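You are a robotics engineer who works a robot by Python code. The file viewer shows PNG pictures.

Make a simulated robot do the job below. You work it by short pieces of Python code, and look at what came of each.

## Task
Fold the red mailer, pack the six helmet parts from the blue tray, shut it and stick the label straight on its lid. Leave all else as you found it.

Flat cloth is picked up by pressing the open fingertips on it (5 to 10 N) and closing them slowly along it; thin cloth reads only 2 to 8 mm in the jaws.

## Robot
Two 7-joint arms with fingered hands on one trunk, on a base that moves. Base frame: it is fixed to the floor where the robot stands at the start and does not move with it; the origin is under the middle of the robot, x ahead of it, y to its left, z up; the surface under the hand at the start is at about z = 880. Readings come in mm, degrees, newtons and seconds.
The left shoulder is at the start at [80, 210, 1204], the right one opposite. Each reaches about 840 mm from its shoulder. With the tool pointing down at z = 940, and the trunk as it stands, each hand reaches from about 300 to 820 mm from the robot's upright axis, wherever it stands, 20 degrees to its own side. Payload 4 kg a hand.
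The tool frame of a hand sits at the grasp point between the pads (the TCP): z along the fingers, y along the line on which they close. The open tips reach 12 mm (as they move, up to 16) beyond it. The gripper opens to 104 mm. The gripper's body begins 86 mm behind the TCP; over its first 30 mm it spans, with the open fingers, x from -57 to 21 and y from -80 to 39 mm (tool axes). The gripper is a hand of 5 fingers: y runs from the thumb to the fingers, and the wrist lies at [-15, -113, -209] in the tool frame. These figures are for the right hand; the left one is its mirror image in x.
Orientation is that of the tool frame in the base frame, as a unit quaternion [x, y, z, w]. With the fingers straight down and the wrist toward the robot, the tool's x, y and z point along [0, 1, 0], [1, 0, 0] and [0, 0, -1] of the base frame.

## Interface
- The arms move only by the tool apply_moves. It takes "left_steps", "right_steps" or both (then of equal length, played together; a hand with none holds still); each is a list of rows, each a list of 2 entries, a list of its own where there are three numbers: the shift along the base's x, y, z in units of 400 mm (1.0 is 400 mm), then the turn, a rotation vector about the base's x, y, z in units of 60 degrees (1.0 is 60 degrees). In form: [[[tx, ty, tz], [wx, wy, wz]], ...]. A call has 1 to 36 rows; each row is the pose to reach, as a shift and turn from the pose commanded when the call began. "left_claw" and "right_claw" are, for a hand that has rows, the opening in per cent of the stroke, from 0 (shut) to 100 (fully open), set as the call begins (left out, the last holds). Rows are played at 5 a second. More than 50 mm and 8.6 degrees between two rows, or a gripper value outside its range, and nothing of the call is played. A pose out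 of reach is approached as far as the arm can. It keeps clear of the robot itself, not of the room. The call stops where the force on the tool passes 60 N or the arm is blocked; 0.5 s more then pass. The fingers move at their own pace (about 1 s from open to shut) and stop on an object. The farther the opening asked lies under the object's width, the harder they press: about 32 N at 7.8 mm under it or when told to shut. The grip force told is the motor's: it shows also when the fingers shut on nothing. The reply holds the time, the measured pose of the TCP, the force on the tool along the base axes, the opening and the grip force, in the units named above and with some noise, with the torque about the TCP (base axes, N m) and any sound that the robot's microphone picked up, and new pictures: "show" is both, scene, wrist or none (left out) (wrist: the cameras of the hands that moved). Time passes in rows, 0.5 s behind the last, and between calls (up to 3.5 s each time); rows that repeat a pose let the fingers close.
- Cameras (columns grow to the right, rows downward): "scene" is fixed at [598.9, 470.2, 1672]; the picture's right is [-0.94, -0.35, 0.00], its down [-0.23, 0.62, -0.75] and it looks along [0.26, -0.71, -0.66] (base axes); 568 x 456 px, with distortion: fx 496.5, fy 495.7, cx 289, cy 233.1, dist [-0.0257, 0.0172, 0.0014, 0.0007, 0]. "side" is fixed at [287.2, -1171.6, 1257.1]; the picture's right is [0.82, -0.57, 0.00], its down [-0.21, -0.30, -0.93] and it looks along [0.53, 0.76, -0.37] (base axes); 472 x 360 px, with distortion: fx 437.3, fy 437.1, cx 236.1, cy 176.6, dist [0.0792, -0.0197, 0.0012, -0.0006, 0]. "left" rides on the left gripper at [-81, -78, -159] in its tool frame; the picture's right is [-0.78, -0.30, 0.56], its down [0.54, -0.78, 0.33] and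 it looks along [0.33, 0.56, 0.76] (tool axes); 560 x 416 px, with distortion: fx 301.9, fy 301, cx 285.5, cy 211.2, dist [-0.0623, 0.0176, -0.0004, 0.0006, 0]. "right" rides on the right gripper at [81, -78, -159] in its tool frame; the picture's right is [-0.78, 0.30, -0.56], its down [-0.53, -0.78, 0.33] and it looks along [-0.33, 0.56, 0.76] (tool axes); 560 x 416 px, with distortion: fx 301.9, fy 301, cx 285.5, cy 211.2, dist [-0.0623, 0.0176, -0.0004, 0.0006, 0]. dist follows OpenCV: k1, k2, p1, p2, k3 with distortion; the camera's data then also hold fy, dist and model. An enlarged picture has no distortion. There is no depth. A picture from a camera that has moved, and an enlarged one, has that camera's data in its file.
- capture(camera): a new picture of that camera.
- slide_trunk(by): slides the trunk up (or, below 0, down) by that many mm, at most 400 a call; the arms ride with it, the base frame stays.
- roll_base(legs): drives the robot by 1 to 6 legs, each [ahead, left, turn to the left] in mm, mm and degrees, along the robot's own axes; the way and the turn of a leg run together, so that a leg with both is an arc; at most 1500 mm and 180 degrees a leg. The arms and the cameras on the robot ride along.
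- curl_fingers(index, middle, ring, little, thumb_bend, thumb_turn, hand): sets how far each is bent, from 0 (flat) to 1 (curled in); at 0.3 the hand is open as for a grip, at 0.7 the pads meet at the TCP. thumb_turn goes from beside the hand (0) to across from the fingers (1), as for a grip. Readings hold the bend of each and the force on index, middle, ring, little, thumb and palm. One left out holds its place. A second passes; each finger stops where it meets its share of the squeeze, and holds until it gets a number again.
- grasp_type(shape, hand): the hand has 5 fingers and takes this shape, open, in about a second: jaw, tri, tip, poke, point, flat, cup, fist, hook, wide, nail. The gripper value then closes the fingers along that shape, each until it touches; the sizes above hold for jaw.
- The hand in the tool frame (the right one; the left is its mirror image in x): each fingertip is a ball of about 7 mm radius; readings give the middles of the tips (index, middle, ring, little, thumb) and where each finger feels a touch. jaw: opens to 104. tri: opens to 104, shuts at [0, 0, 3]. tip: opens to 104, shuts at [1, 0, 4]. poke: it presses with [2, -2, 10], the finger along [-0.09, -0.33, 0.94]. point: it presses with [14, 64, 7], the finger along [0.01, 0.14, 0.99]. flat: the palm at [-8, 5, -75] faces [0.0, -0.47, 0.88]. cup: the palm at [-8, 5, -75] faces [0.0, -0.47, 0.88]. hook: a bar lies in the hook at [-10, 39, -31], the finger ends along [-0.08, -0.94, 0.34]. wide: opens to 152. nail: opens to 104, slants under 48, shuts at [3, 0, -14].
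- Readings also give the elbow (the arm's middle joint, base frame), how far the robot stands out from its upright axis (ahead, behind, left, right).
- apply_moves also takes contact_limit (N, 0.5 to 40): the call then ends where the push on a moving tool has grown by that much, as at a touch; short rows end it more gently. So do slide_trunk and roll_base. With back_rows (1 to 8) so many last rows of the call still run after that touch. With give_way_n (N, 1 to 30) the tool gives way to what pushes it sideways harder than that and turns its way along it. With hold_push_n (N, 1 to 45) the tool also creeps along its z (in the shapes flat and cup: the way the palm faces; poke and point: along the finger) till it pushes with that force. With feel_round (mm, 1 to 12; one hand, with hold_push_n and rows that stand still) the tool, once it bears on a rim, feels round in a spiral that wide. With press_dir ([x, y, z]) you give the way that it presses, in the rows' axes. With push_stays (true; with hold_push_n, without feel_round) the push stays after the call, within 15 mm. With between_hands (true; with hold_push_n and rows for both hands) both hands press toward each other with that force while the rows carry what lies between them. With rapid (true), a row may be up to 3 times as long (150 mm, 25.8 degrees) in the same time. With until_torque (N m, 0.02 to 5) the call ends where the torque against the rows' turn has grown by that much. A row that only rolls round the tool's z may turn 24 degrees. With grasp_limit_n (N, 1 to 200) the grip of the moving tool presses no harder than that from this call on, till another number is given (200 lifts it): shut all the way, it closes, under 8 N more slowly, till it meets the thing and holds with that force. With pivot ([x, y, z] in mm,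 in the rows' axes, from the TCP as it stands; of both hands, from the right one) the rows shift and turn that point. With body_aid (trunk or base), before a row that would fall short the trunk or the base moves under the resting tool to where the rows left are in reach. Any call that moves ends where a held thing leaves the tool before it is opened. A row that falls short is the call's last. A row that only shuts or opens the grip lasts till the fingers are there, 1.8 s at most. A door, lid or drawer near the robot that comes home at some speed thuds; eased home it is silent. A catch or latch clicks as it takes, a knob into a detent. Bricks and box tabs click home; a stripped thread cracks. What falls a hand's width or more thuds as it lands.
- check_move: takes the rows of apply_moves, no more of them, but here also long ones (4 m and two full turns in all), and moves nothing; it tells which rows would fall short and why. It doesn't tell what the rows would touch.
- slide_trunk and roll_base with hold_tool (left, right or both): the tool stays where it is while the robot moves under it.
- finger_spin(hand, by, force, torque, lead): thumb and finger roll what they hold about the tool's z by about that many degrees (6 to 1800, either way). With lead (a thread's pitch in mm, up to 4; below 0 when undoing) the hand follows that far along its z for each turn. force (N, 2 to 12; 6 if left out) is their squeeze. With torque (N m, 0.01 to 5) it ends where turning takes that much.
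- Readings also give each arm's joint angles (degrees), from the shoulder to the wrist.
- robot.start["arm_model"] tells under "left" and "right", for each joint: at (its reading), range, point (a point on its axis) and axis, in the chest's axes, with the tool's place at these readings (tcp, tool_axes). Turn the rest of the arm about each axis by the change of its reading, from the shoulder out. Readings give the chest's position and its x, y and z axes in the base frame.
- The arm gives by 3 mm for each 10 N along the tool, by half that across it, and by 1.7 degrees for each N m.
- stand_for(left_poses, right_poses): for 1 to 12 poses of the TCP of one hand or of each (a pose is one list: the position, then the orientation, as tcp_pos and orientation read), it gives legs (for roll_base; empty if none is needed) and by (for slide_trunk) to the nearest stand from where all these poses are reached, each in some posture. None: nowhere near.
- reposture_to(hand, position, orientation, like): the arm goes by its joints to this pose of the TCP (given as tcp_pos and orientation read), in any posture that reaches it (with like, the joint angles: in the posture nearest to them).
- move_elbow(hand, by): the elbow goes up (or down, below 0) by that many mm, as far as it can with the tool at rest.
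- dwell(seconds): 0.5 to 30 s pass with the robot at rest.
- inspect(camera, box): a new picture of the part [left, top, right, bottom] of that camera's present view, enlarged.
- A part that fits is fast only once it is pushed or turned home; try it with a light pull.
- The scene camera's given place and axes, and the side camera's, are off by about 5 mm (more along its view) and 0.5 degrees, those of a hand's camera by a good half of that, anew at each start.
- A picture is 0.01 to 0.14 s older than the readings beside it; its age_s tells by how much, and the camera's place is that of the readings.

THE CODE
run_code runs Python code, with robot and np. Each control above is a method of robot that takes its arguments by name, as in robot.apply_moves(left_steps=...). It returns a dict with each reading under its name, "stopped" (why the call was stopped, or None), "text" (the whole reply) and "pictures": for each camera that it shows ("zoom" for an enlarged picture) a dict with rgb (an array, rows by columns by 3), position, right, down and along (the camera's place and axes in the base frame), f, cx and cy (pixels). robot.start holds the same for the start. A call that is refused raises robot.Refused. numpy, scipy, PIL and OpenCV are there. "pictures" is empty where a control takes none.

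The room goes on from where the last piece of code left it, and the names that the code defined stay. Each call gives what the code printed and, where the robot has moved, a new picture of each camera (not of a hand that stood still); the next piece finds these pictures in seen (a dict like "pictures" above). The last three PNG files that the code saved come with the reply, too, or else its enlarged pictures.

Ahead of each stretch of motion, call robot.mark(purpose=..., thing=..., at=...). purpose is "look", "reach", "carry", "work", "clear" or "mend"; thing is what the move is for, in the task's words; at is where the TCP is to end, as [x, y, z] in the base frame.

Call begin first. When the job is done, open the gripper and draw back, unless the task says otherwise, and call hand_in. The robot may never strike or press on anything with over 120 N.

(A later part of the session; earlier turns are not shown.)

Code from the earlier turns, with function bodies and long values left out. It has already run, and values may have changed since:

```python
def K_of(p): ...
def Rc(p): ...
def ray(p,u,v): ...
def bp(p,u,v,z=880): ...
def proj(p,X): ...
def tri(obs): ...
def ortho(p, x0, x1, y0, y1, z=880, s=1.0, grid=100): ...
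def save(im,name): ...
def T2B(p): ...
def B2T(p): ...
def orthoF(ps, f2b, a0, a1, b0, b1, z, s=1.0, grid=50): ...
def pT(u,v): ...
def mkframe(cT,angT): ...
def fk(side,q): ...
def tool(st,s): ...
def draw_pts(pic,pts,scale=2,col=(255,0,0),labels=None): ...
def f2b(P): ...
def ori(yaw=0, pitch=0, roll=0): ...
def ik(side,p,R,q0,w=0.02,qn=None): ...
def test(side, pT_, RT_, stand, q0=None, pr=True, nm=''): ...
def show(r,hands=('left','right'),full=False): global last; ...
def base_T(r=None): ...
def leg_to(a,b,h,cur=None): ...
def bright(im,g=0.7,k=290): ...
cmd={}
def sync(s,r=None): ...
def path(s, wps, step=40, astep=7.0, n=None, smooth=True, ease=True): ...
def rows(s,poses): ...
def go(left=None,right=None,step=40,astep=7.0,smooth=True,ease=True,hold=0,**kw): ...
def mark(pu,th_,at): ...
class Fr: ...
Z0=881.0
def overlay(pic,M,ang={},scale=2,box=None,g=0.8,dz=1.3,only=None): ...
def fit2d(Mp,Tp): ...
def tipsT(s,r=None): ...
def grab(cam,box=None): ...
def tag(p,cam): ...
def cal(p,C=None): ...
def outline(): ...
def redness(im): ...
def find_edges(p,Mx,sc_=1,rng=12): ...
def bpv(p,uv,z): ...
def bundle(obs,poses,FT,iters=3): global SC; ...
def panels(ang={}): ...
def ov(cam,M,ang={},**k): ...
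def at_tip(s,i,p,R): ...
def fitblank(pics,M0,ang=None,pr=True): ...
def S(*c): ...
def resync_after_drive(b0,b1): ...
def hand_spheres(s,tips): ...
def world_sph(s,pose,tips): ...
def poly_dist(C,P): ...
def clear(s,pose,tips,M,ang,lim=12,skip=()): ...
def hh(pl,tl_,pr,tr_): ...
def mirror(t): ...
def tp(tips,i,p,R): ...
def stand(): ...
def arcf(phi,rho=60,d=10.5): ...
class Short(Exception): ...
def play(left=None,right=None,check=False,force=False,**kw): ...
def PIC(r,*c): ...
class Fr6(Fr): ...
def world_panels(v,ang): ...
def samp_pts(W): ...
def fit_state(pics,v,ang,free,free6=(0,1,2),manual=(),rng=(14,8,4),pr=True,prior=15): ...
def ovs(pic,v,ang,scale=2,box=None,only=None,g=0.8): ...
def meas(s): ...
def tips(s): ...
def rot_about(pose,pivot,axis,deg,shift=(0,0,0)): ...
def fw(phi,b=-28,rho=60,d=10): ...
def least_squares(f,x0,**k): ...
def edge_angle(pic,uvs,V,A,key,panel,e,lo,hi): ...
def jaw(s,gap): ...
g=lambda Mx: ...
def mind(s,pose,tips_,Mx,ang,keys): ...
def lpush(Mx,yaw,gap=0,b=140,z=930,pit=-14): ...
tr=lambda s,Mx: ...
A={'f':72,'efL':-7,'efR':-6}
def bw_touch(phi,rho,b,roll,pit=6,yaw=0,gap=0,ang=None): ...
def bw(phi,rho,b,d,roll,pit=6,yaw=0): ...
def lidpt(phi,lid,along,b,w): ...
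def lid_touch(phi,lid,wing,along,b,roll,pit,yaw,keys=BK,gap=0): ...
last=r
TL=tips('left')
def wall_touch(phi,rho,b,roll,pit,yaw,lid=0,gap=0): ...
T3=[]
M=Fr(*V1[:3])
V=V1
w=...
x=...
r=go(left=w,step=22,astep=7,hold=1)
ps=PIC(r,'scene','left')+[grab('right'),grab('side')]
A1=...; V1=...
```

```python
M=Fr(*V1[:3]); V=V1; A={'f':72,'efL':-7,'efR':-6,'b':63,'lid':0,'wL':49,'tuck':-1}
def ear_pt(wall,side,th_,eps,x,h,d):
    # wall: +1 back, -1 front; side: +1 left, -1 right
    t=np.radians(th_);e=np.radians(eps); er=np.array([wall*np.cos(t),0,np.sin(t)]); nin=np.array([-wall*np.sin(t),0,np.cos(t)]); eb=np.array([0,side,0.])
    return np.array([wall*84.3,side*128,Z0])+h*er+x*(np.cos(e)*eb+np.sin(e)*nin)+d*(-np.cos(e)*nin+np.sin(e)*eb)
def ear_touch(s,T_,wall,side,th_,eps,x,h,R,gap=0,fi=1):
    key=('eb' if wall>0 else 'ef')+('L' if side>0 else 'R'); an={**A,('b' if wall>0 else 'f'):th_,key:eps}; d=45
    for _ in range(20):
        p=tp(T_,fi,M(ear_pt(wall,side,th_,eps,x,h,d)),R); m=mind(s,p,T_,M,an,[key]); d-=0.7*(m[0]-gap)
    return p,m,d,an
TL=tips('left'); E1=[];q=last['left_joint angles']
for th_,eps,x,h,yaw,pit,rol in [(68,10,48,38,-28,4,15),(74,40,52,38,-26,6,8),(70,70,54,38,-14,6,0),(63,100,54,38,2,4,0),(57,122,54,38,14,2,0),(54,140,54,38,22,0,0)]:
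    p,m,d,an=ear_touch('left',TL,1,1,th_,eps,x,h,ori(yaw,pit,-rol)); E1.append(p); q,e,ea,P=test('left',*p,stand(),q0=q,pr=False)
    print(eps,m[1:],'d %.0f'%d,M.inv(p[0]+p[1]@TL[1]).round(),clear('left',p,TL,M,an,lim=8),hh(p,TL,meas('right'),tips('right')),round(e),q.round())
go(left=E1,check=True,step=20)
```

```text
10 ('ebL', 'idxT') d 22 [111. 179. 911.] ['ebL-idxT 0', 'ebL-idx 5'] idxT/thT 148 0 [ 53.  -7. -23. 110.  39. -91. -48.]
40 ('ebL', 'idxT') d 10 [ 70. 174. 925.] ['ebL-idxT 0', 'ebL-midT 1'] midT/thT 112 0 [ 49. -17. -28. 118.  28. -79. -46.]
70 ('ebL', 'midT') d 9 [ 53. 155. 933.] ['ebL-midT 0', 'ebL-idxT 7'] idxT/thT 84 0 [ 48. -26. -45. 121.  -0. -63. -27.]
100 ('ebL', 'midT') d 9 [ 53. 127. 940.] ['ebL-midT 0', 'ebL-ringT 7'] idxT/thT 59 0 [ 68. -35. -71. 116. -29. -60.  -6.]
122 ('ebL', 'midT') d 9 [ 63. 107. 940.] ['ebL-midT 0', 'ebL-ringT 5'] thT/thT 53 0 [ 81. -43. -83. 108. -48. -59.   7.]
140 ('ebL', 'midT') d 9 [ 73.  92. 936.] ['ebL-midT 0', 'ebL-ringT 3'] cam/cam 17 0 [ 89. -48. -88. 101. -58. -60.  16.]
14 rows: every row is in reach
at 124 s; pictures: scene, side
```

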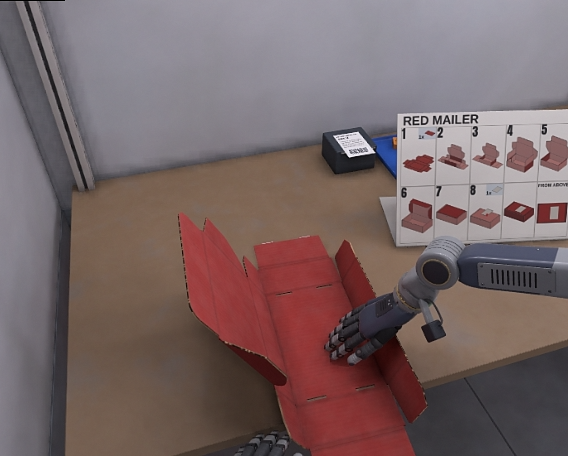

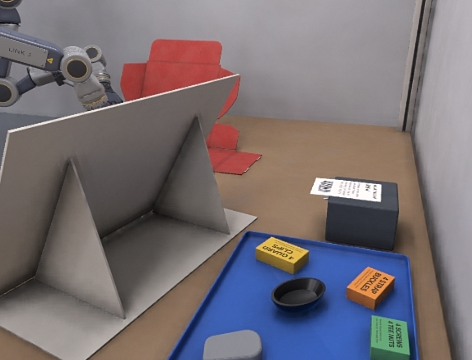

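```python
E1=[]
for th_,eps,x,h,yaw,pit,rol in [(68,10,48,38,-28,0,15),(74,40,52,38,-26,-2,8),(70,70,54,38,-16,-5,0),(63,100,54,38,-6,-6,0),(57,122,54,38,2,-6,0),(54,140,54,38,6,-6,0)]:
    p,m,d,an=ear_touch('left',TL,1,1,th_,eps,x,h,ori(yaw,pit,-rol)); E1.append(p); print(eps,m[1:],clear('left',p,TL,M,an,lim=8),hh(p,TL,meas('right'),tips('right')))
mark('work','red mailer back ear',E1[-1][0])
r=go(left=E1,step=18,hold=2); print(r.get('left_touch'))
ps=PIC(r,'scene','left')+[grab('right'),grab('side')]
V1,A1=fit_state(ps,V,{**A,'b':56,'ebL':138},['b','lid','ebL'],free6=range(3),rng=(12,8,5,4))
save(ovs(ps[1],V1,A1),'o2.png');save(ovs(ps[2],V1,A1),'o1.png')
```

```text
10 ('ebL', 'idxT') ['ebL-idxT 0', 'ebL-idx 4'] idxT/thT 148
40 ('ebL', 'idxT') ['ebL-idxT 0', 'ebL-midT 2', 'ebL-idx 8'] midT/thT 113
70 ('ebL', 'midT') ['ebL-midT 0', 'ebL-idxT 7'] idxT/thT 84
100 ('ebL', 'midT') ['ebL-midT 0', 'ebL-ringT 4'] idxT/thT 62
122 ('ebL', 'midT') ['ebL-midT 0', 'ebL-ringT 1', 'wL-lit 6', 'wL-litT 8'] idxT/thT 58
140 ('ebL', 'ringT') ['ebL-ringT 0', 'ebL-midT 3', 'wL-lit 4', 'wL-litT 4'] thT/thT 56
  off left [-3.2 -3.4 -0.8] ang 1.4
t 126.9 stopped None {}
  left T [ -51.9 -405.3  928.7] yaw,pitch,roll [ 5.5 -7.3  0.2] F [-0.6  0.6 -0.3] gap 0.3 grip 0.1 ff [0.0, 0.0, 0.6, 0.0, 0.0, 0.0] elbow [-346. -248.  990.] q [ 24.  17. -52. 108.  -4. -94.  35.]
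[None, None, [37.3, 105.3, -22.5], None, None]
pose [ 146.6 -455.8   86.7    0.5    0.     0. ] {'f': 72.0, 'efL': -7.0, 'efR': -6.0, 'b': 50.4, 'lid': -0.5, 'wL': 49.0, 'tuck': -1.0, 'ebL': 147.4} [159, 72, 66, 113] med 0.69
at 127 s; pictures: scene, left, side, o2.png, o1.png
```

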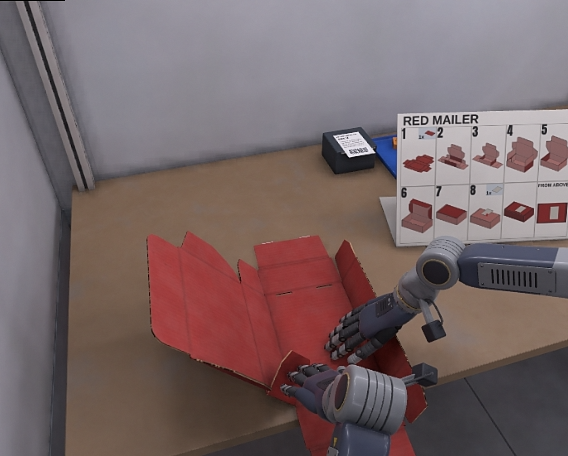

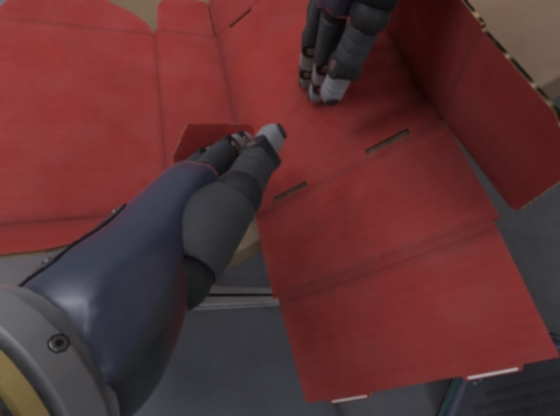

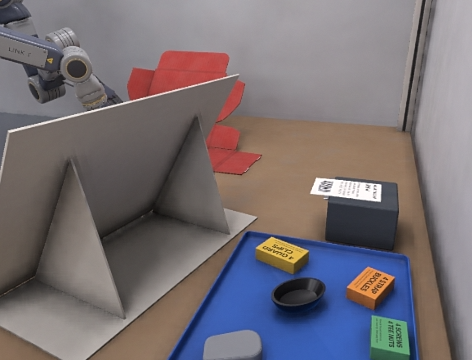

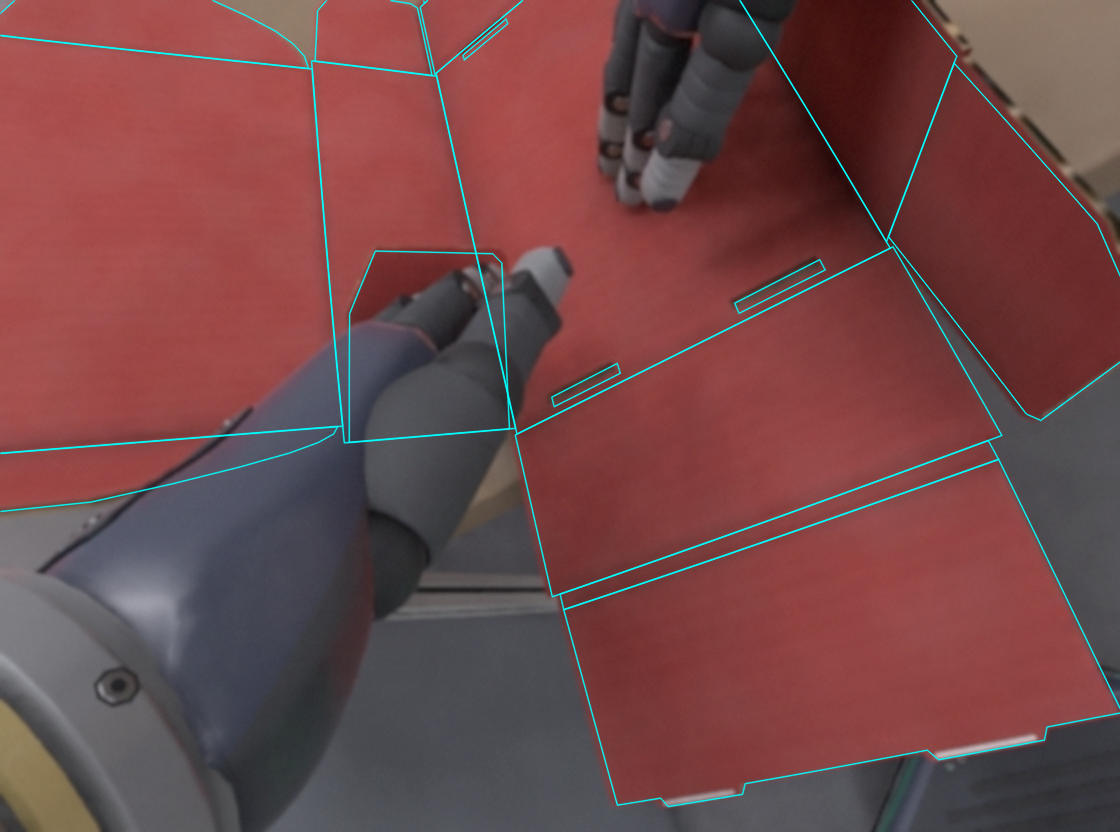

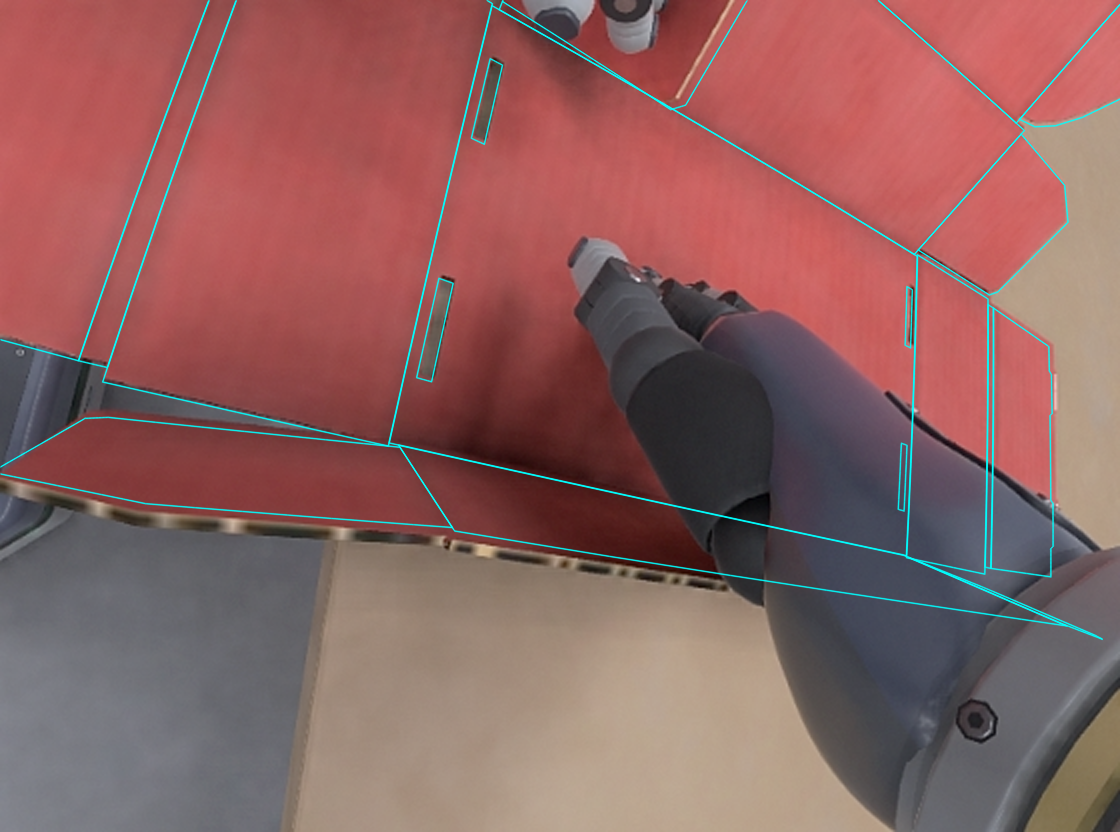

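```python
back=[ear_touch('left',TL,1,1,th_,eps,x,38,ori(y,-6,0),gap=g_)[0] for th_,eps,x,y,g_ in [(58,115,54,0,0),(63,85,56,-8,1),(63,62,62,-14,6)]]
back.append(tp(TL,1,M(10,215,960),ori(-18,-8,0)))
mark('clear','red mailer back ear',back[-1][0])
r=go(left=back,step=26)
mr=meas('right'); cmd['right']=(mr[0]-[0,0,4],mr[1])
Rp=[(mr[0]+[0,0,14],mr[1]),(mr[0]+[0,0,48],mr[1]),(mr[0]+[12,2,85],M.ori(-18,-10)),(mr[0]+[25,4,112],M.ori(-16,-4))]
mark('reach','red mailer front wall',M(-86,20,934))
r=play(right=Rp); sync('right')
r=robot.grasp_type(shape='jaw',hand='right'); last=r
ps=[grab('scene'),grab('left'),grab('right'),grab('side')]
V1,A1=fit_state(ps,V,{**A,'b':60,'ebL':78,'f':71},['b','lid','ebL','f','efL'],free6=range(3),rng=(12,8,5,4))
save(ovs(ps[1],V1,A1),'o2.png');save(ovs(ps[2],V1,A1),'o1.png');save(ovs(ps[0],V1,A1,box=[150,180,500,456],scale=3),'o3.png')
```

```text
off left [ 4.9  1.9 -0.3] ang 1.6
t 129.0 stopped None {}
  left T [-168.  -409.4  955.6] yaw,pitch,roll [-18.4  -9.5   0.1] F [ 0.6  0.5 -0.3] gap 0.3 grip 0.0 ff [0.0, 0.1, 0.0, 0.0, 0.1, 0.0] elbow [-456. -303.  987.] q [ 32.  -7. -54. 131.  -6. -99.  -1.]
  off right [-6.5 -7.3 -9.4] ang 3.9
t 130.7 stopped None {}
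  right T [  84.8 -557.6  998.3] yaw,pitch,roll [71.1 -7.8  0.6] F [ 0.1 -0.1  0.1] gap 0.0 grip 0.2 ff [0.0, 0.0, 0.0, 0.1, 0.0, 0.0] elbow [-139. -846. 1264.] q [ 23.  86. -97.  63. 107. -58. -37.]
pose [ 137.4 -470.7   85.9    0.5    0.     0. ] {'f': 70.2, 'efL': -6.2, 'efR': -6.0, 'b': 50.6, 'lid': -0.9, 'wL': 49.0, 'tuck': -1.0, 'ebL': 73.3} [162, 92, 83, 103] med 0.55
at 132 s; pictures: scene, right, left, side, o2.png, o1.png, o3.png
```

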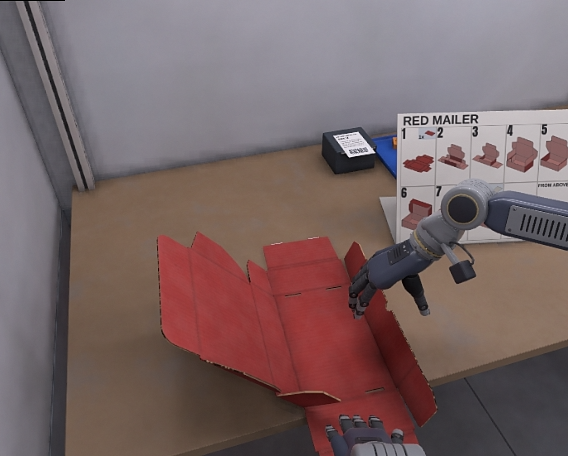

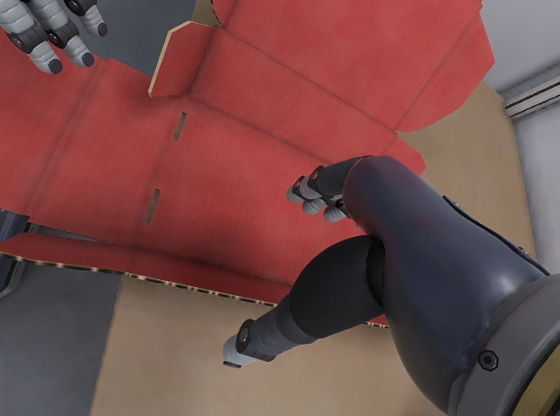

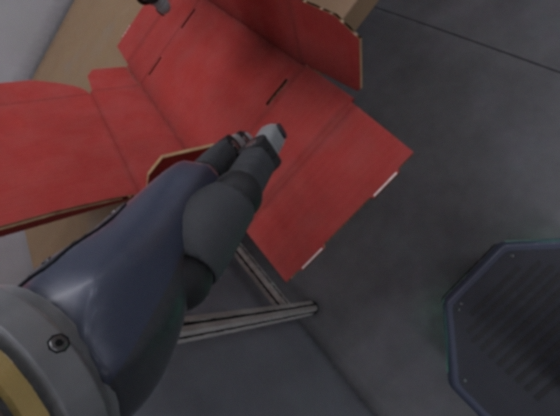

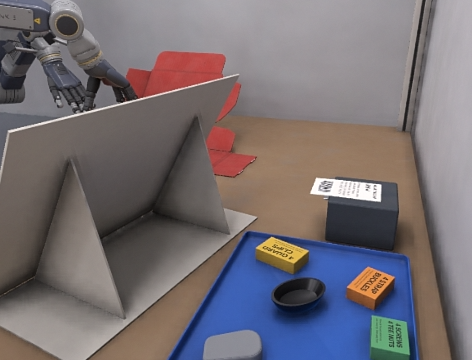

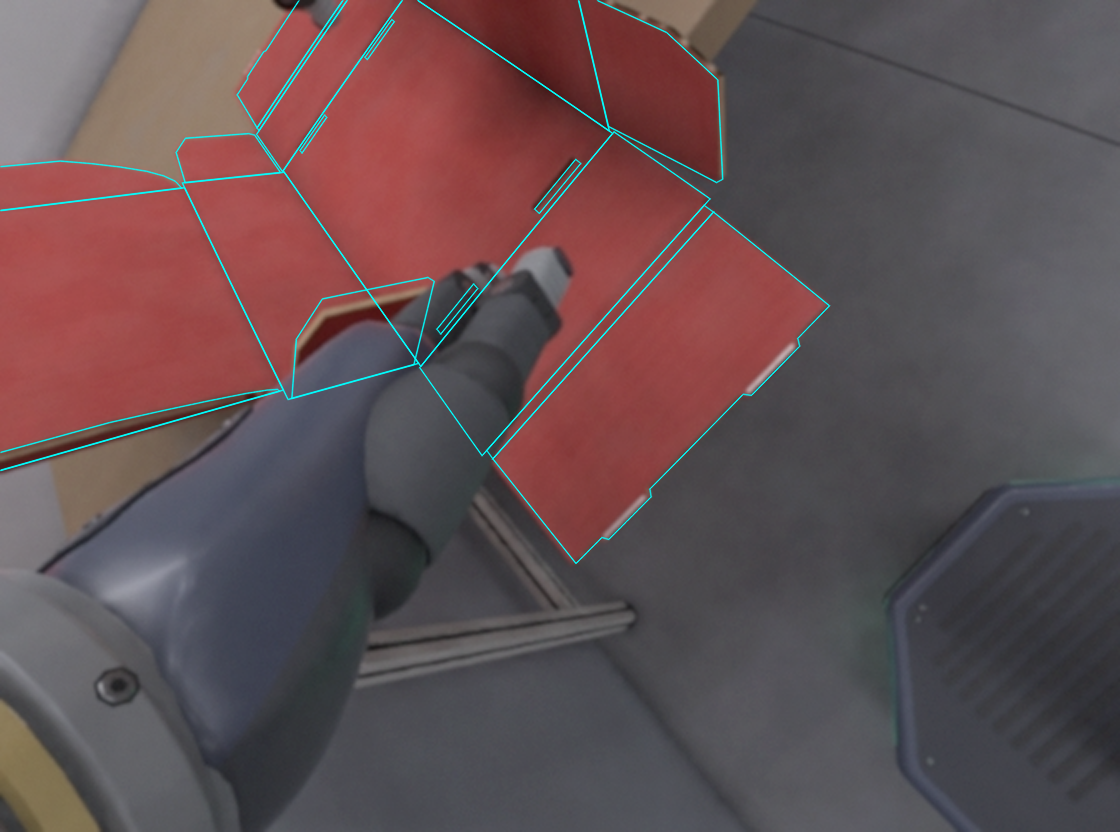

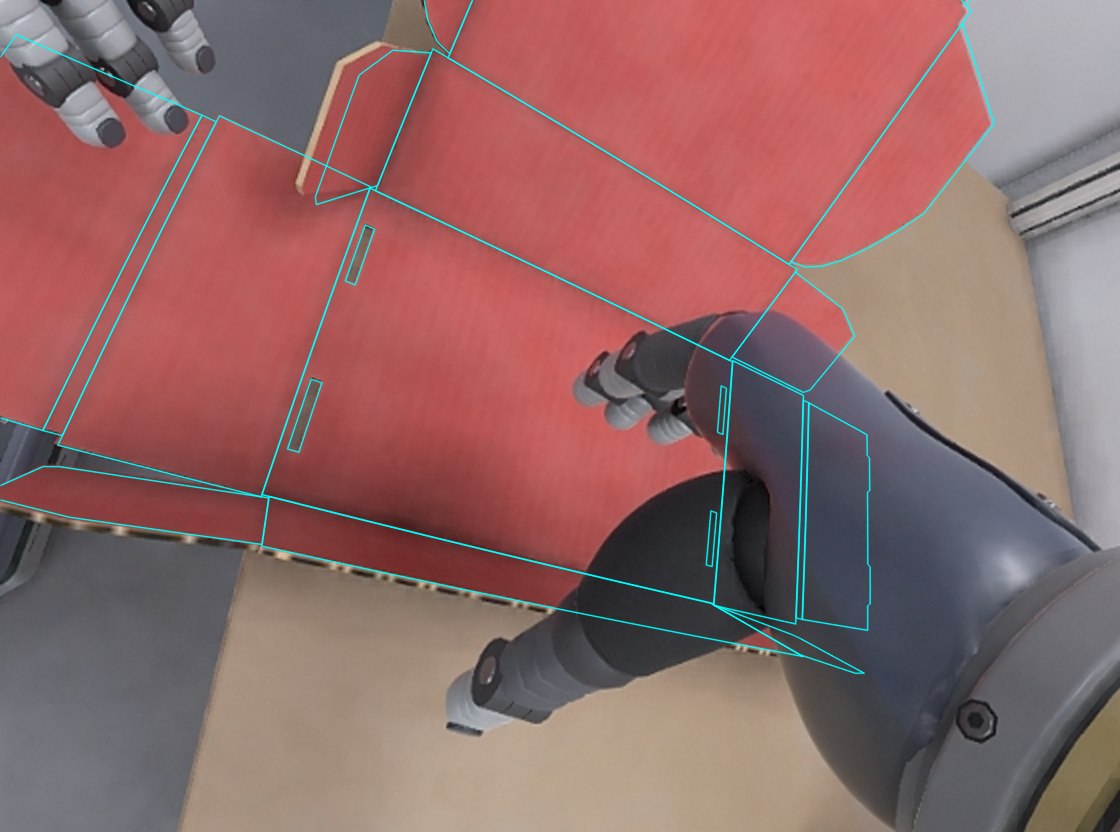

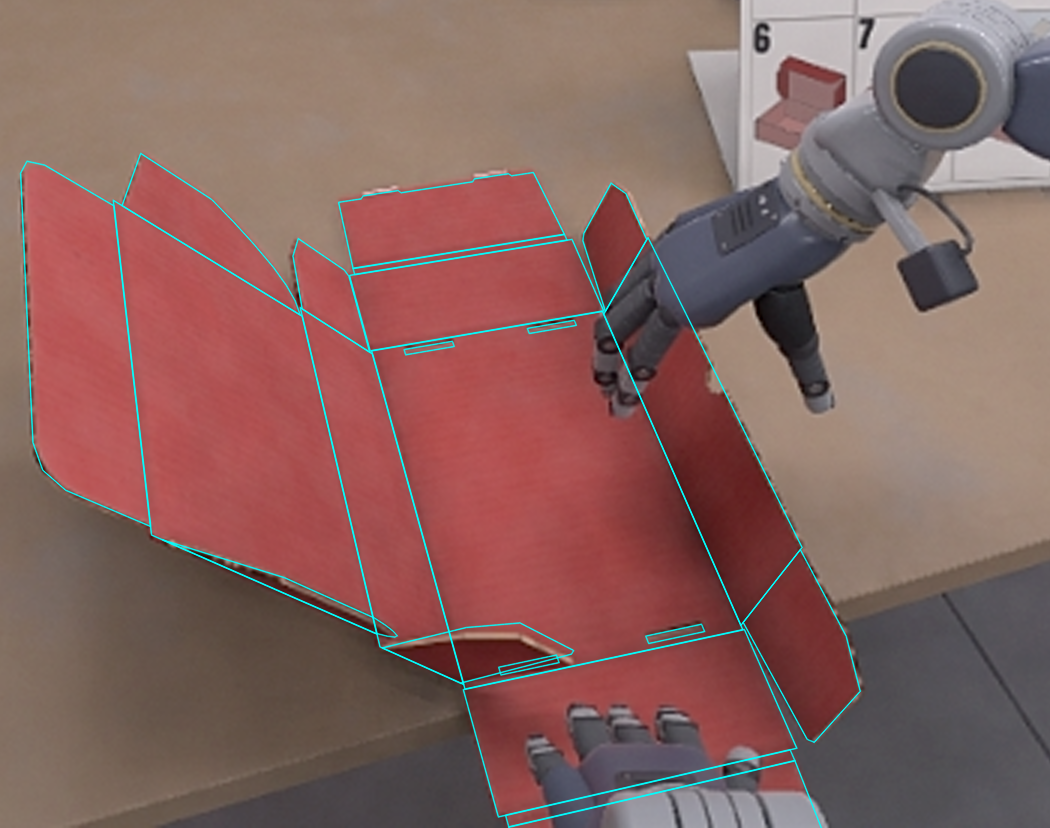

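```python
M=Fr(*V1[:3]); V=V1; A={'f':69,'efL':-6,'efR':-6,'b':50.6,'lid':-0.9,'wL':49,'tuck':-1,'ebL':66}
sync('left');sync('right')
JL=jaw('left',62)
def lid_top(phi,lid,rho,b,R,gap=0):
    an={**A,'b':phi,'lid':lid,'tuck':0}; p0=lidpt(phi,lid,rho-75.4,b,0); off=60
    for _ in range(20):
        x=(p0+M.R@[off,0,0]-R@JL[4],R); C,r_,n=world_sph('left',x,JL); sel=[i for i,k in enumerate(n) if k.startswith('th')]
        d=(poly_dist(M.inv(C[sel])-[0,0,Z0],panels(an)['tuck'])-r_[sel]-1.5).min(); off-=0.7*(d-gap)
    return x,an
q=last['left_joint angles']; LW=[]
for phi,lid,rho,yaw,pit,gap in [(50.6,-1,275,-72,8,10),(52,0,277,-72,8,0),(62,2,282,-76,6,0),(74,3,286,-84,4,0),(86,4,288,-92,2,0)]:
    x,an=lid_top(phi,lid,rho,55,ori(yaw,pit),gap); LW.append(x); q,e,ea,P=test('left',*x,stand(),q0=q,pr=False)
    print(phi,x[0],clear('left',x,JL,M,an,lim=12),round(e),q.round(),'el',P[3].round(),'wr',P[5].round())
pinL=(lidpt(87,4,288-75.4,55,0),ori(-93,0))
appr=[(np.array([-130,-330,1080]),ori(-35,0)),(LW[0][0]+[-70,-5,65],ori(-62,6)),(LW[0][0]+[0,0,45],LW[0][1]),LW[0]]
go(left=appr,check=True); go(left=appr[1:2]+LW+[pinL],check=True,step=48,astep=8)
```

```text
50.6 [ 116.5 -198.6 1102.7] ['tuck-th 10'] 0 [  28.   72.  -10.   39.   57. -107.  -78.] el [-169. -158. 1171.] wr [  87.  -59. 1294.]
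52 [ 115.1 -217.6 1110.7] ['tuck-th 0'] 0 [  27.   71.   -9.   43.   57. -107.  -74.] el [-167. -166. 1166.] wr [  86.  -78. 1302.]
62 [ 109.  -270.5 1143.3] ['tuck-th 0', 'tuck-thT 11'] 0 [  21.   72.  -10.   48.   58. -110.  -68.] el [-154. -187. 1173.] wr [  91. -136. 1340.]
74 [  99.2 -336.  1167.4] ['tuck-th 0', 'tuck-thT 7'] 0 [  14.   75.  -12.   49.   59. -113.  -65.] el [-139. -218. 1187.] wr [ 101. -207. 1368.]
86 [  89.  -404.3 1176.2] ['tuck-th 0', 'tuck-thT 2'] 0 [   7.   77.  -14.   48.   60. -114.  -64.] el [-128. -254. 1198.] wr [ 108. -284. 1381.]
17 rows: every row is in reach
20 rows: every row is in reach
at 132 s; pictures: scene, side
```

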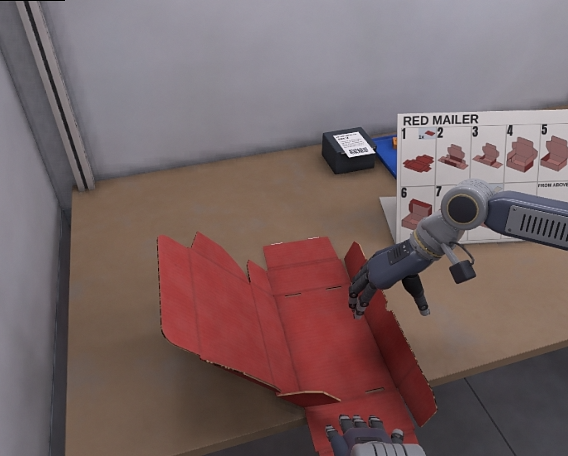

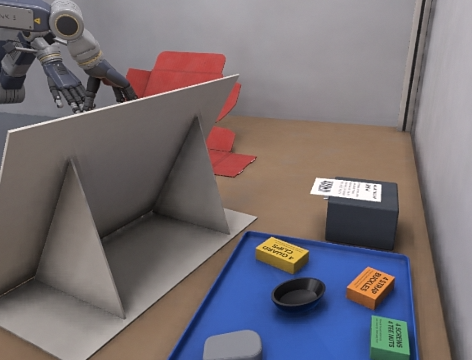

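```python
mark('reach','red mailer lid',LW[0][0])
r=robot.grasp_type(shape='jaw',hand='left'); last=r; sync('left')
Lp=path('left',appr)
print([clear('left',x,jaw('left',80),M,A,lim=10) for x in Lp])
r=play(left=Lp,lc=60); print(r['left_fingertips'])
mark('work','red mailer lid',LW[-1][0])
r=go(left=LW[1:],step=24,hold=1); print(r.get('left_touch'))
ps=PIC(r,'scene','left')+[grab('right'),grab('side')]
V1,A1=fit_state(ps,V,{**A,'b':86,'lid':4,'tuck':0},['b','lid','tuck','f'],free6=range(3),rng=(16,12,8,5,4))
save(ovs(ps[2],V1,A1),'o1.png');save(ovs(ps[0],V1,A1,box=[150,120,500,456],scale=2.5),'o3.png')
```

```text
[[], [], [], [], [], [], [], [], [], [], [], [], [], [], [], [], []]
t 136.9 stopped None {}
  left T [ 115.  -199.1 1101.1] yaw,pitch,roll [-72.    8.2  -0.4] F [ 0.1 -0.8  0.1] gap 62.6 grip 0.1 ff [0.0, 0.1, 0.1, 0.0, 0.0, 0.1] elbow [-197. -102. 1191.] q [ 40.  75. -42.  42.  88. -98. -73.]
[[-5.9, 38.3, 3.1], [11.8, 39.0, 3.7], [27.2, 39.3, 0.2], [43.5, 41.4, -11.8], [-0.5, -39.3, 2.8]]
t 140.5 stopped None {}
  left T [  87.8 -404.1 1175.8] yaw,pitch,roll [-92.    2.   -0.1] F [ 0.8  0.  -0.4] gap 62.8 grip 0.1 ff [0.1, 0.0, 0.0, 0.0, 0.1, 0.0] elbow [-135. -179. 1230.] q [  20.   83.  -46.   52.   92. -101.  -59.]
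None
pose [ 136.9 -470.4   85.9    0.5    0.     0. ] {'f': 69.9, 'efL': -6.0, 'efR': -6.0, 'b': 86.2, 'lid': 3.5, 'wL': 49.0, 'tuck': -4.5, 'ebL': 66.0} [129, 124, 82, 86] med 0.66
at 141 s; pictures: scene, right, left, side, o1.png, o3.png
```

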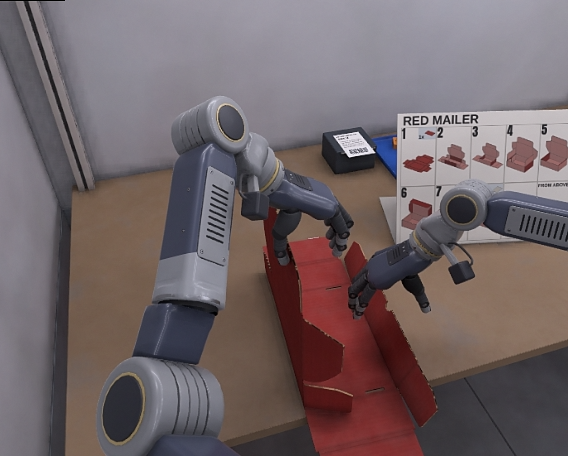

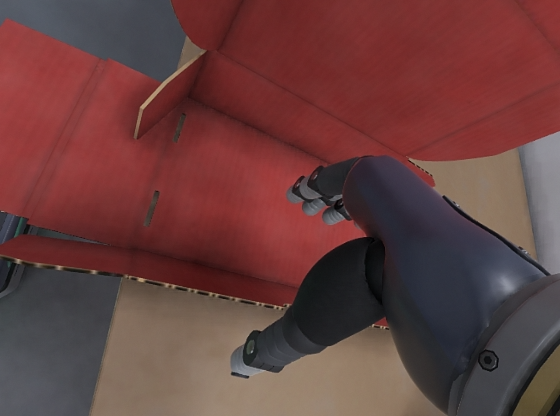

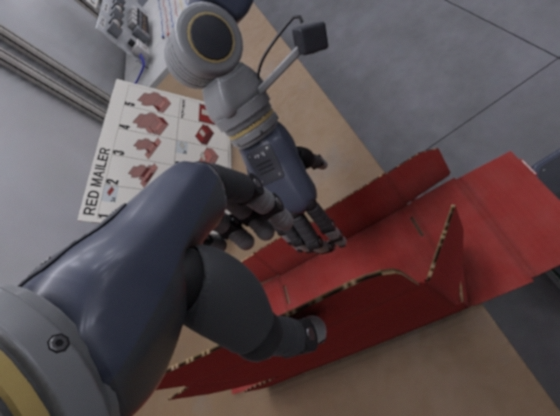

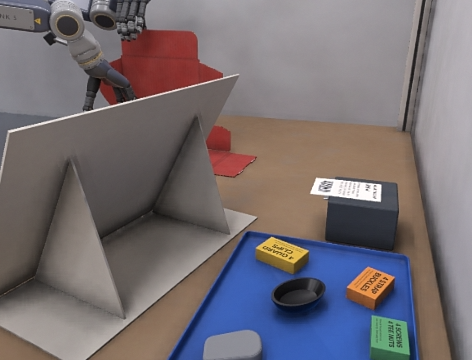

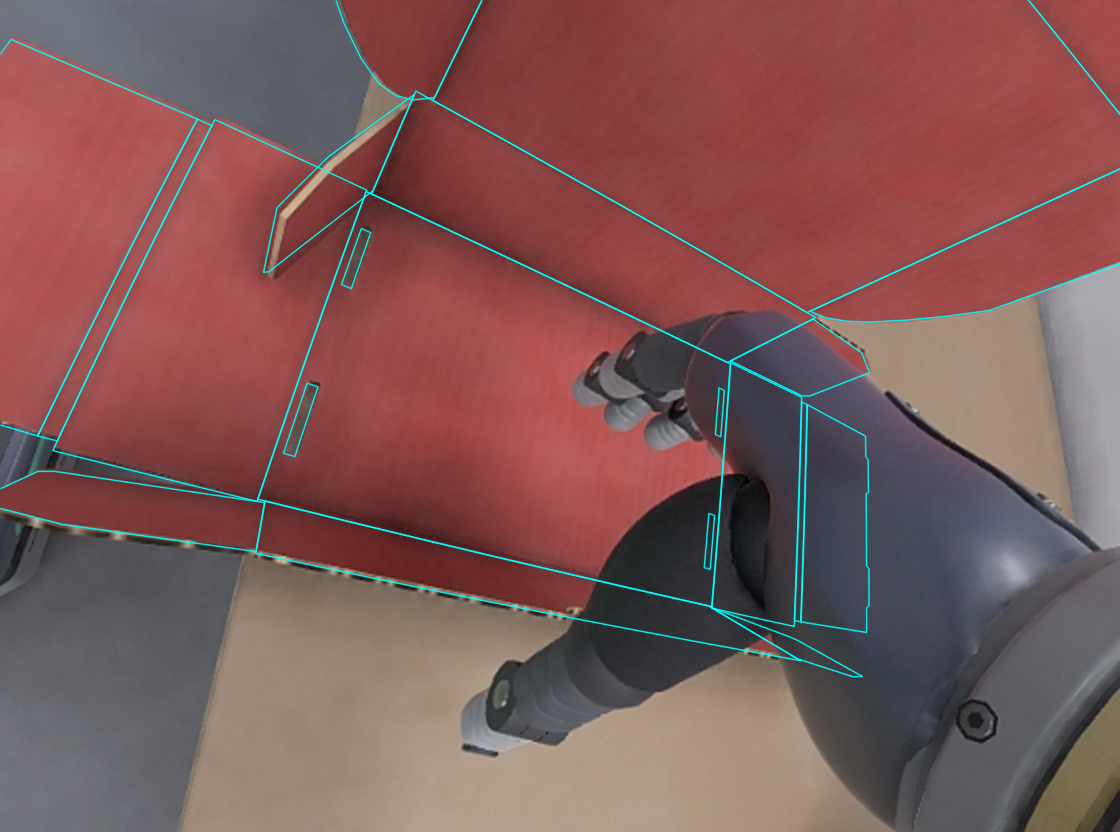

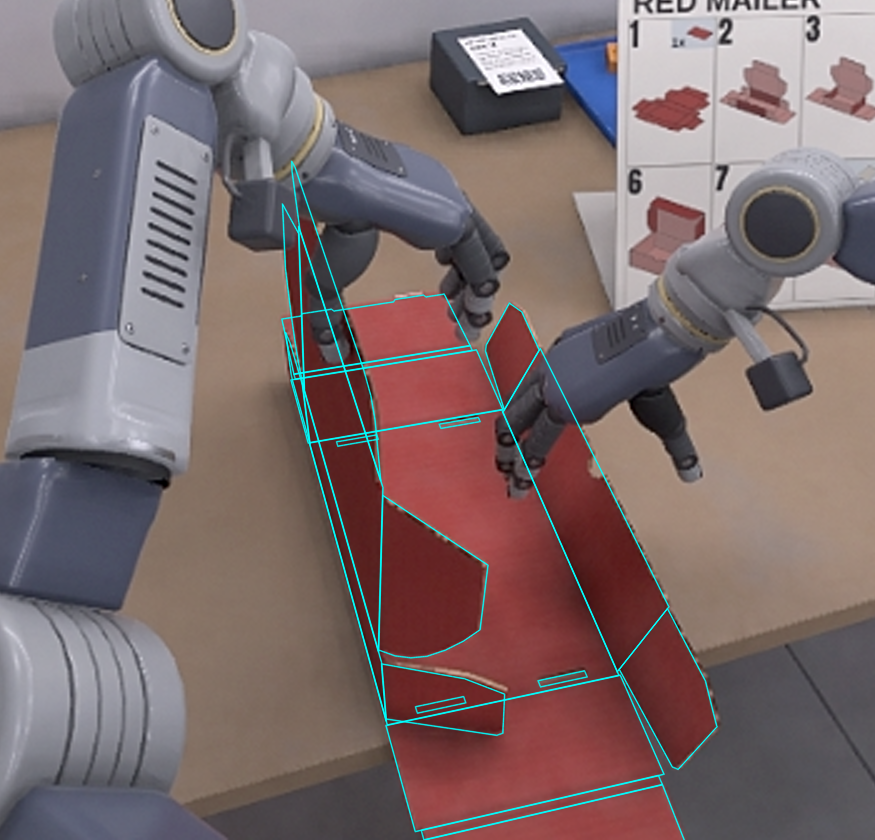

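```python
M=Fr(*V1[:3]); V=V1; A={**A,'f':70,'b':87,'lid':4,'tuck':0,'ebL':68}
pinL=(M(84.5,55,1166),M.ori(-180,0))
mark('work','red mailer lid',pinL[0])
r=play(left=path('left',[pinL],n=4,ease=False)+[pinL]*2,lc=0,grasp_limit_n=200); print(r.get('left_touch'))
r=play(left=[cmd['left']]*5,hold_push_n=8,press_dir=[0,0,-1],push_stays=True); print(r.get('left_touch'),r['left_fingertips'])
ps=PIC(r,'scene','left')+[grab('right'),grab('side')]
V1,A1=fit_state(ps,V,A,['b','lid','tuck','f'],free6=range(3),rng=(8,5,4))
```

```text
t 142.4 stopped None {}
  left T [  85.4 -382.2 1165.6] yaw,pitch,roll [-94.    0.2  -0.3] F [-0.7  0.8  0.4] gap 17.0 grip 0.1 ff [0.0, 0.1, 0.0, 0.0, 0.3, 0.1] elbow [-140. -171. 1231.] q [  22.   83.  -47.   52.   91. -103.  -62.]
None
  off left [-2.1 -1.9 -7.2] ang 0.4
t 143.8 stopped None {}
  left T [  86.  -384.  1158.8] yaw,pitch,roll [-94.5   0.3   0. ] F [0.7 0.1 7.7] gap 0.0 grip 32.2 ff [18.4, 4.5, 5.9, 2.9, 32.0, 0.0] elbow [-141. -171. 1226.] q [  22.   82.  -47.   52.   91. -103.  -63.]
[[-6.2, -1.4, 3.5], [10.6, -0.4, 2.4], [28.4, -2.0, 1.8], [43.3, -1.6, -12.1], [0.1, -3.5, 1.9]] [[-6.1, 3.0, 3.8], [11.7, 4.0, 2.6], [28.7, 3.3, 0.9], [42.9, 2.0, -11.4], [0.3, -9.5, 1.3]]
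pose [ 136.7 -471.    85.9    0.5    0.     0. ] {'f': 70.5, 'efL': -6.0, 'efR': -6.0, 'b': 86.6, 'lid': 4.3, 'wL': 49.0, 'tuck': -3.8, 'ebL': 68.0} [112, 118, 84, 82] med 0.81
at 144 s; pictures: scene, left, side
```

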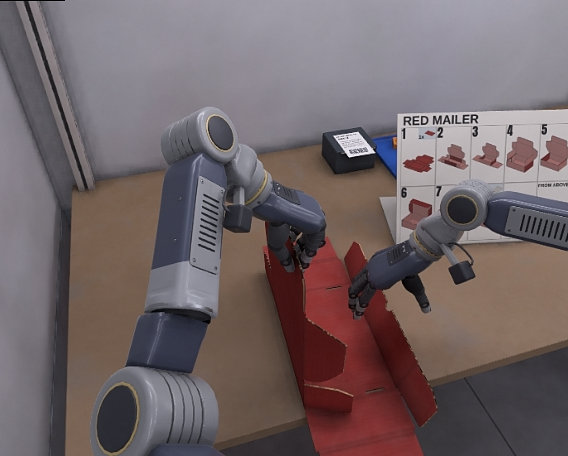

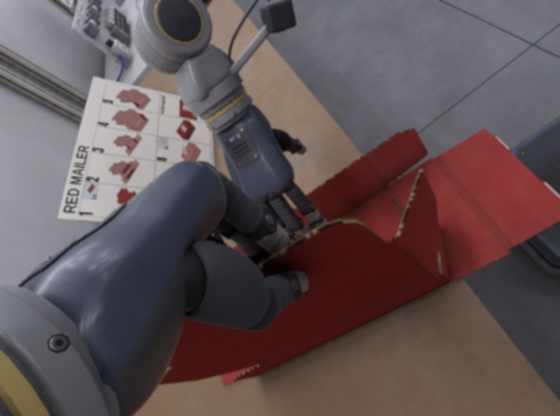

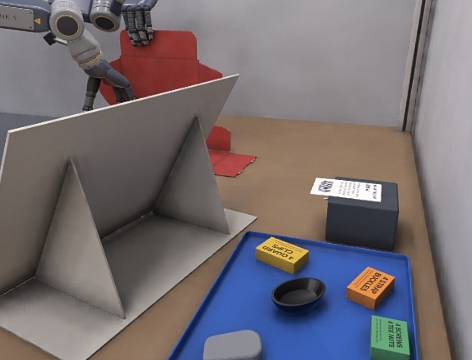

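```python
M=Fr(*V1[:3]); V=V1; A={**A,'b':86.6,'lid':4,'tuck':-2}
JR=tips('right')
def wing_touch(s,T_,fi,side,om,x,along,R,inner=True,gap=0,an0=None):
    key='wL' if side>0 else 'wR'; an={**(an0 or A),key:om}; o=np.radians(om); sg=1 if inner else -1; d=40
    for _ in range(20):
        p=tp(T_,fi,lidpt(an['b'],an['lid'],along,side*(120+x*np.cos(o)-sg*d*np.sin(o)),x*np.sin(o)+sg*d*np.cos(o)),R); m=mind(s,p,T_,M,an,[key]); d-=0.7*(m[0]-gap)
    return p,m,d,an
WG=[];q=last['right_joint angles']
for om,x,yaw,pit,gap in [(49,56,78,35,7),(40,54,76,35,0),(18,52,70,35,0),(-5,52,60,35,0),(-25,52,48,35,0),(-46,52,36,35,0)]:
    p,m,d,an=wing_touch('right',JR,0,1,om,x,104,ori(yaw,pit),gap=gap); WG.append(p); q,e,ea,P=test('right',*p,stand(),q0=q,pr=False)
    print(om,m[1:],'d %.0f'%d,M.inv(p[0]+p[1]@JR[0]).round(),clear('right',p,JR,M,an,lim=9),hh(meas('left'),tips('left'),p,JR),round(e),q.round(),P[5].round())
Rp=path('right',[(WG[0][0]+[0,-45,5],WG[0][1]),WG[0]],step=30)
print([clear('right',x,JR,M,A,lim=8) for x in Rp]); go(right=[(WG[0][0]+[0,-45,5],WG[0][1])]+WG,check=True)
```

```text
49 ('wL', 'idxT') d 16 [  35.  145. 1060.] ['wL-idxT 7'] idxT/litT 94 0 [ 44.  55. -86.  88. 113. -41. -64.] [ -39. -688. 1135.]
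40 ('wL', 'idxT') d 9 [  46.  156. 1060.] ['wL-idxT 0', 'wL-idx 6'] idxT/litT 93 0 [ 45.  55. -89.  92. 109. -36. -58.] [ -59. -675. 1135.]
18 ('wL', 'idxT') d 9 [  63.  167. 1060.] ['wL-idxT 0', 'wL-idx 9'] idxT/litT 93 0 [ 46.  56. -95. 100.  93. -24. -39.] [ -95. -651. 1135.]
-5 ('wL', 'idxT') d 9 [  83.  173. 1060.] ['wL-idxT 0', 'wL-midT 6'] idxT/litT 96 0 [ 45.  35. -86. 107.  49. -35. -13.] [-143. -614. 1135.]
-25 ('wL', 'idxT') d 9 [ 102.  171. 1060.] ['wL-idxT 0', 'wL-midT 4', 'wL-mid 9'] idxT/litT 97 0 [ 34.  18. -77. 111.  15. -42.   4.] [-187. -567. 1136.]
-46 ('wL', 'idxT') d 9 [ 119.  163. 1061.] ['wL-idxT 0', 'wL-midT 2', 'wL-ringT 4'] idxT/litT 96 0 [ 13.  18. -69. 109. -15. -50.  32.] [-218. -513. 1136.]
[[], [], [], [], [], [], [], [], [], ['wL-idxT 7']]
17 rows: every row is in reach
at 146 s; pictures: scene, side
```

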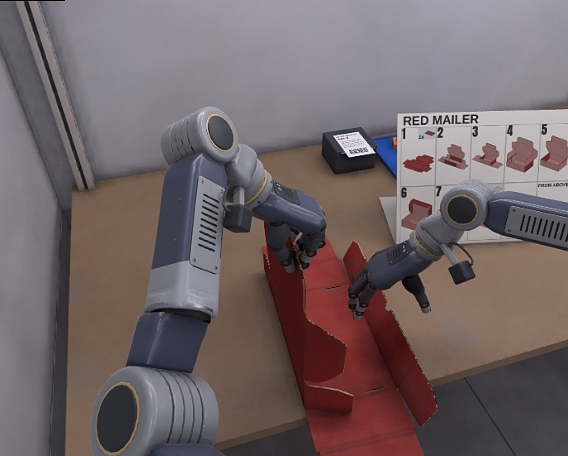

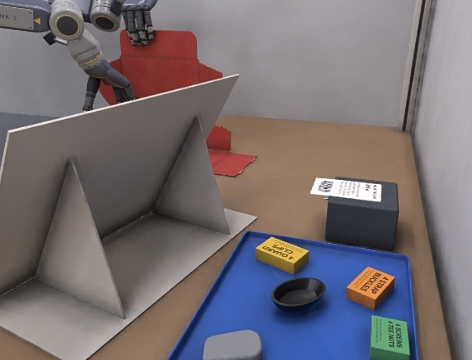

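```python
import inspect as _ins, time
print(V,A)
print([ (np.round(w[0],1)) for w in WG])
p1=robot.capture(camera='scene'); p2=robot.capture(camera='side')
print(p1.keys())
```

```text
K_of (p)
Rc (p)
ray (p, u, v)
bp (p, u, v, z=880)
proj (p, X)
tri (obs)
ortho (p, x0, x1, y0, y1, z=880, s=1.0, grid=100)
save (im, name)
T2B (p)
B2T (p)
orthoF (ps, f2b, a0, a1, b0, b1, z, s=1.0, grid=50)
pT (u, v)
mkframe (cT, angT)
M2B (p)
B2M (p)
fk (side, q)
tool (st, s)
draw_pts (pic, pts, scale=2, col=(255, 0, 0), labels=None)
tips (s)
f2b (P)
least_squares (f, x0, **k)
ori (yaw=0, pitch=0, roll=0)
ik (side, p, R, q0, w=0.02, qn=None)
test (side, pT_, RT_, stand, q0=None, pr=True, nm='')
stand ()
show (r, hands=('left', 'right'), full=False)
base_T (r=None)
leg_to (a, b, h, cur=None)
bright (im, g=0.7, k=290)
sync (s, r=None)
path (s, wps, step=40, astep=7.0, n=None, smooth=True, ease=True)
rows (s, poses)
play (left=None, right=None, check=False, force=False, **kw)
go (left=None, right=None, step=40, astep=7.0, smooth=True, ease=True, hold=0, **kw)
mark (pu, th_, at)
panels (ang={})
overlay (pic, M, ang={}, scale=2, box=None, g=0.8, dz=1.3, only=None)
fit2d (Mp, Tp)
tipsT (s, r=None)
grab (cam, box=None)
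tag (p, cam)
cal (p, C=None)
outline ()
redness (im)
find_edges (p, Mx, sc_=1, rng=12)
bpv (p, uv, z)
tp (tips, i, p, R)
bundle (obs, poses, FT, iters=3)
ov (cam, M, ang={}, **k)
at_tip (s, i, p, R)
fitblank (pics, M0, ang=None, pr=True)
resync_after_drive (b0, b1)
hand_spheres (s, tips)
world_sph (s, pose, tips)
poly_dist (C, P)
clear (s, pose, tips, M, ang, lim=12, skip=())
hh (pl, tl_, pr, tr_)
mirror (t)
arcf (phi, rho=60, d=10.5)
PIC (r, *c)
fw (phi, b=-28, rho=60, d=10)
world_panels (v, ang)
samp_pts (W)
fit_state (pics, v, ang, free, free6=(0, 1, 2), manual=(), rng=(14, 8, 4), pr=True, prior=15)
ovs (pic, v, ang, scale=2, box=None, only=None, g=0.8)
meas (s)
rot_about (pose, pivot, axis, deg, shift=(0, 0, 0))
g (Mx)
edge_angle (pic, uvs, V, A, key, panel, e, lo, hi)
jaw (s, gap)
mind (s, pose, tips_, Mx, ang, keys)
lpush (Mx, yaw, gap=0, b=140, z=930, pit=-14)
tr (s, Mx)
bw (phi, rho, b, d, roll, pit=6, yaw=0)
bw_touch (phi, rho, b, roll, pit=6, yaw=0, gap=0, ang=None)
lidpt (phi, lid, along, b, w)
lid_touch (phi, lid, wing, along, b, roll, pit, yaw, keys=['b', 'lid', 'tuck', 'wL', 'ebL'], gap=0)
wall_touch (phi, rho, b, roll, pit, yaw, lid=0, gap=0)
ear_pt (wall, side, th_, eps, x, h, d)
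ear_touch (s, T_, wall, side, th_, eps, x, h, R, gap=0, fi=1)
lid_top (phi, lid, rho, b, R, gap=0)
wing_touch (s, T_, fi, side, om, x, along, R, inner=True, gap=0, an0=None)
[ 136.7 -471.    85.9    0.5    0.     0. ] {'f': 70, 'efL': -6, 'efR': -6, 'b': 86.6, 'lid': 4, 'wL': 49, 'tuck': -2, 'ebL': 68}
[array([  -9.8, -476.4, 1028.7]), array([ -21.6, -464.3, 1028.8]), array([ -36.7, -445.6, 1029. ]), array([ -49.5, -422.3, 1029.2]), array([ -55.9, -399.1, 1029.4]), array([ -54.3, -375.4, 1029.6])]
dict_keys(['stopped', 'text', 'taken', 'pictures'])
at 148 s; pictures: none, as the robot has not moved
```

```python
ps=grab('scene'); pd=grab('side'); pr_=grab('right')
print(ps.keys())
im=ovs(ps,V,A,scale=2); print(type(im))
save(im,'a.png'); save(ovs(pd,V,A,scale=2),'b.png'); save(ovs(pr_,V,A,scale=2),'c.png')
for w in WG: print(np.round(w[0],1), np.round(w[1],2).tolist() if not hasattr(w[1],'as_matrix') else w[1].as_matrix().round(2).tolist())
print(cmd)
```

```text
dict_keys(['position', 'right', 'down', 'along', 'f', 'cx', 'cy', 'fy', 'dist', 'model', 'age_s', 'rgb', 'cam'])
<class 'numpy.ndarray'>
[  -9.8 -476.4 1028.7] [[-0.98, 0.17, 0.12], [0.21, 0.8, 0.56], [0.0, 0.57, -0.82]]
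[ -21.6 -464.3 1028.8] [[-0.97, 0.2, 0.14], [0.24, 0.79, 0.56], [0.0, 0.57, -0.82]]
[ -36.7 -445.6 1029. ] [[-0.94, 0.28, 0.2], [0.34, 0.77, 0.54], [0.0, 0.57, -0.82]]
[ -49.5 -422.3 1029.2] [[-0.87, 0.41, 0.29], [0.5, 0.71, 0.5], [0.0, 0.57, -0.82]]
[ -55.9 -399.1 1029.4] [[-0.74, 0.55, 0.38], [0.67, 0.61, 0.43], [0.0, 0.57, -0.82]]
[ -54.3 -375.4 1029.6] [[-0.59, 0.66, 0.46], [0.81, 0.48, 0.34], [0.0, 0.57, -0.82]]
{'left': (array([  85.8, -384. , 1156.5]), array([[ 1. , -0.1,  0. ],
       [-0.1, -1. ,  0. ],
       [ 0. ,  0. , -1. ]])), 'right': (array([  84.8, -557.6,  998.1]), array([[-0.9,  0.3, -0.1],
       [ 0.3,  0.9, -0.1],
       [ 0. , -0.1, -1. ]]))}
at 150 s; pictures: a.png, b.png, c.png
```

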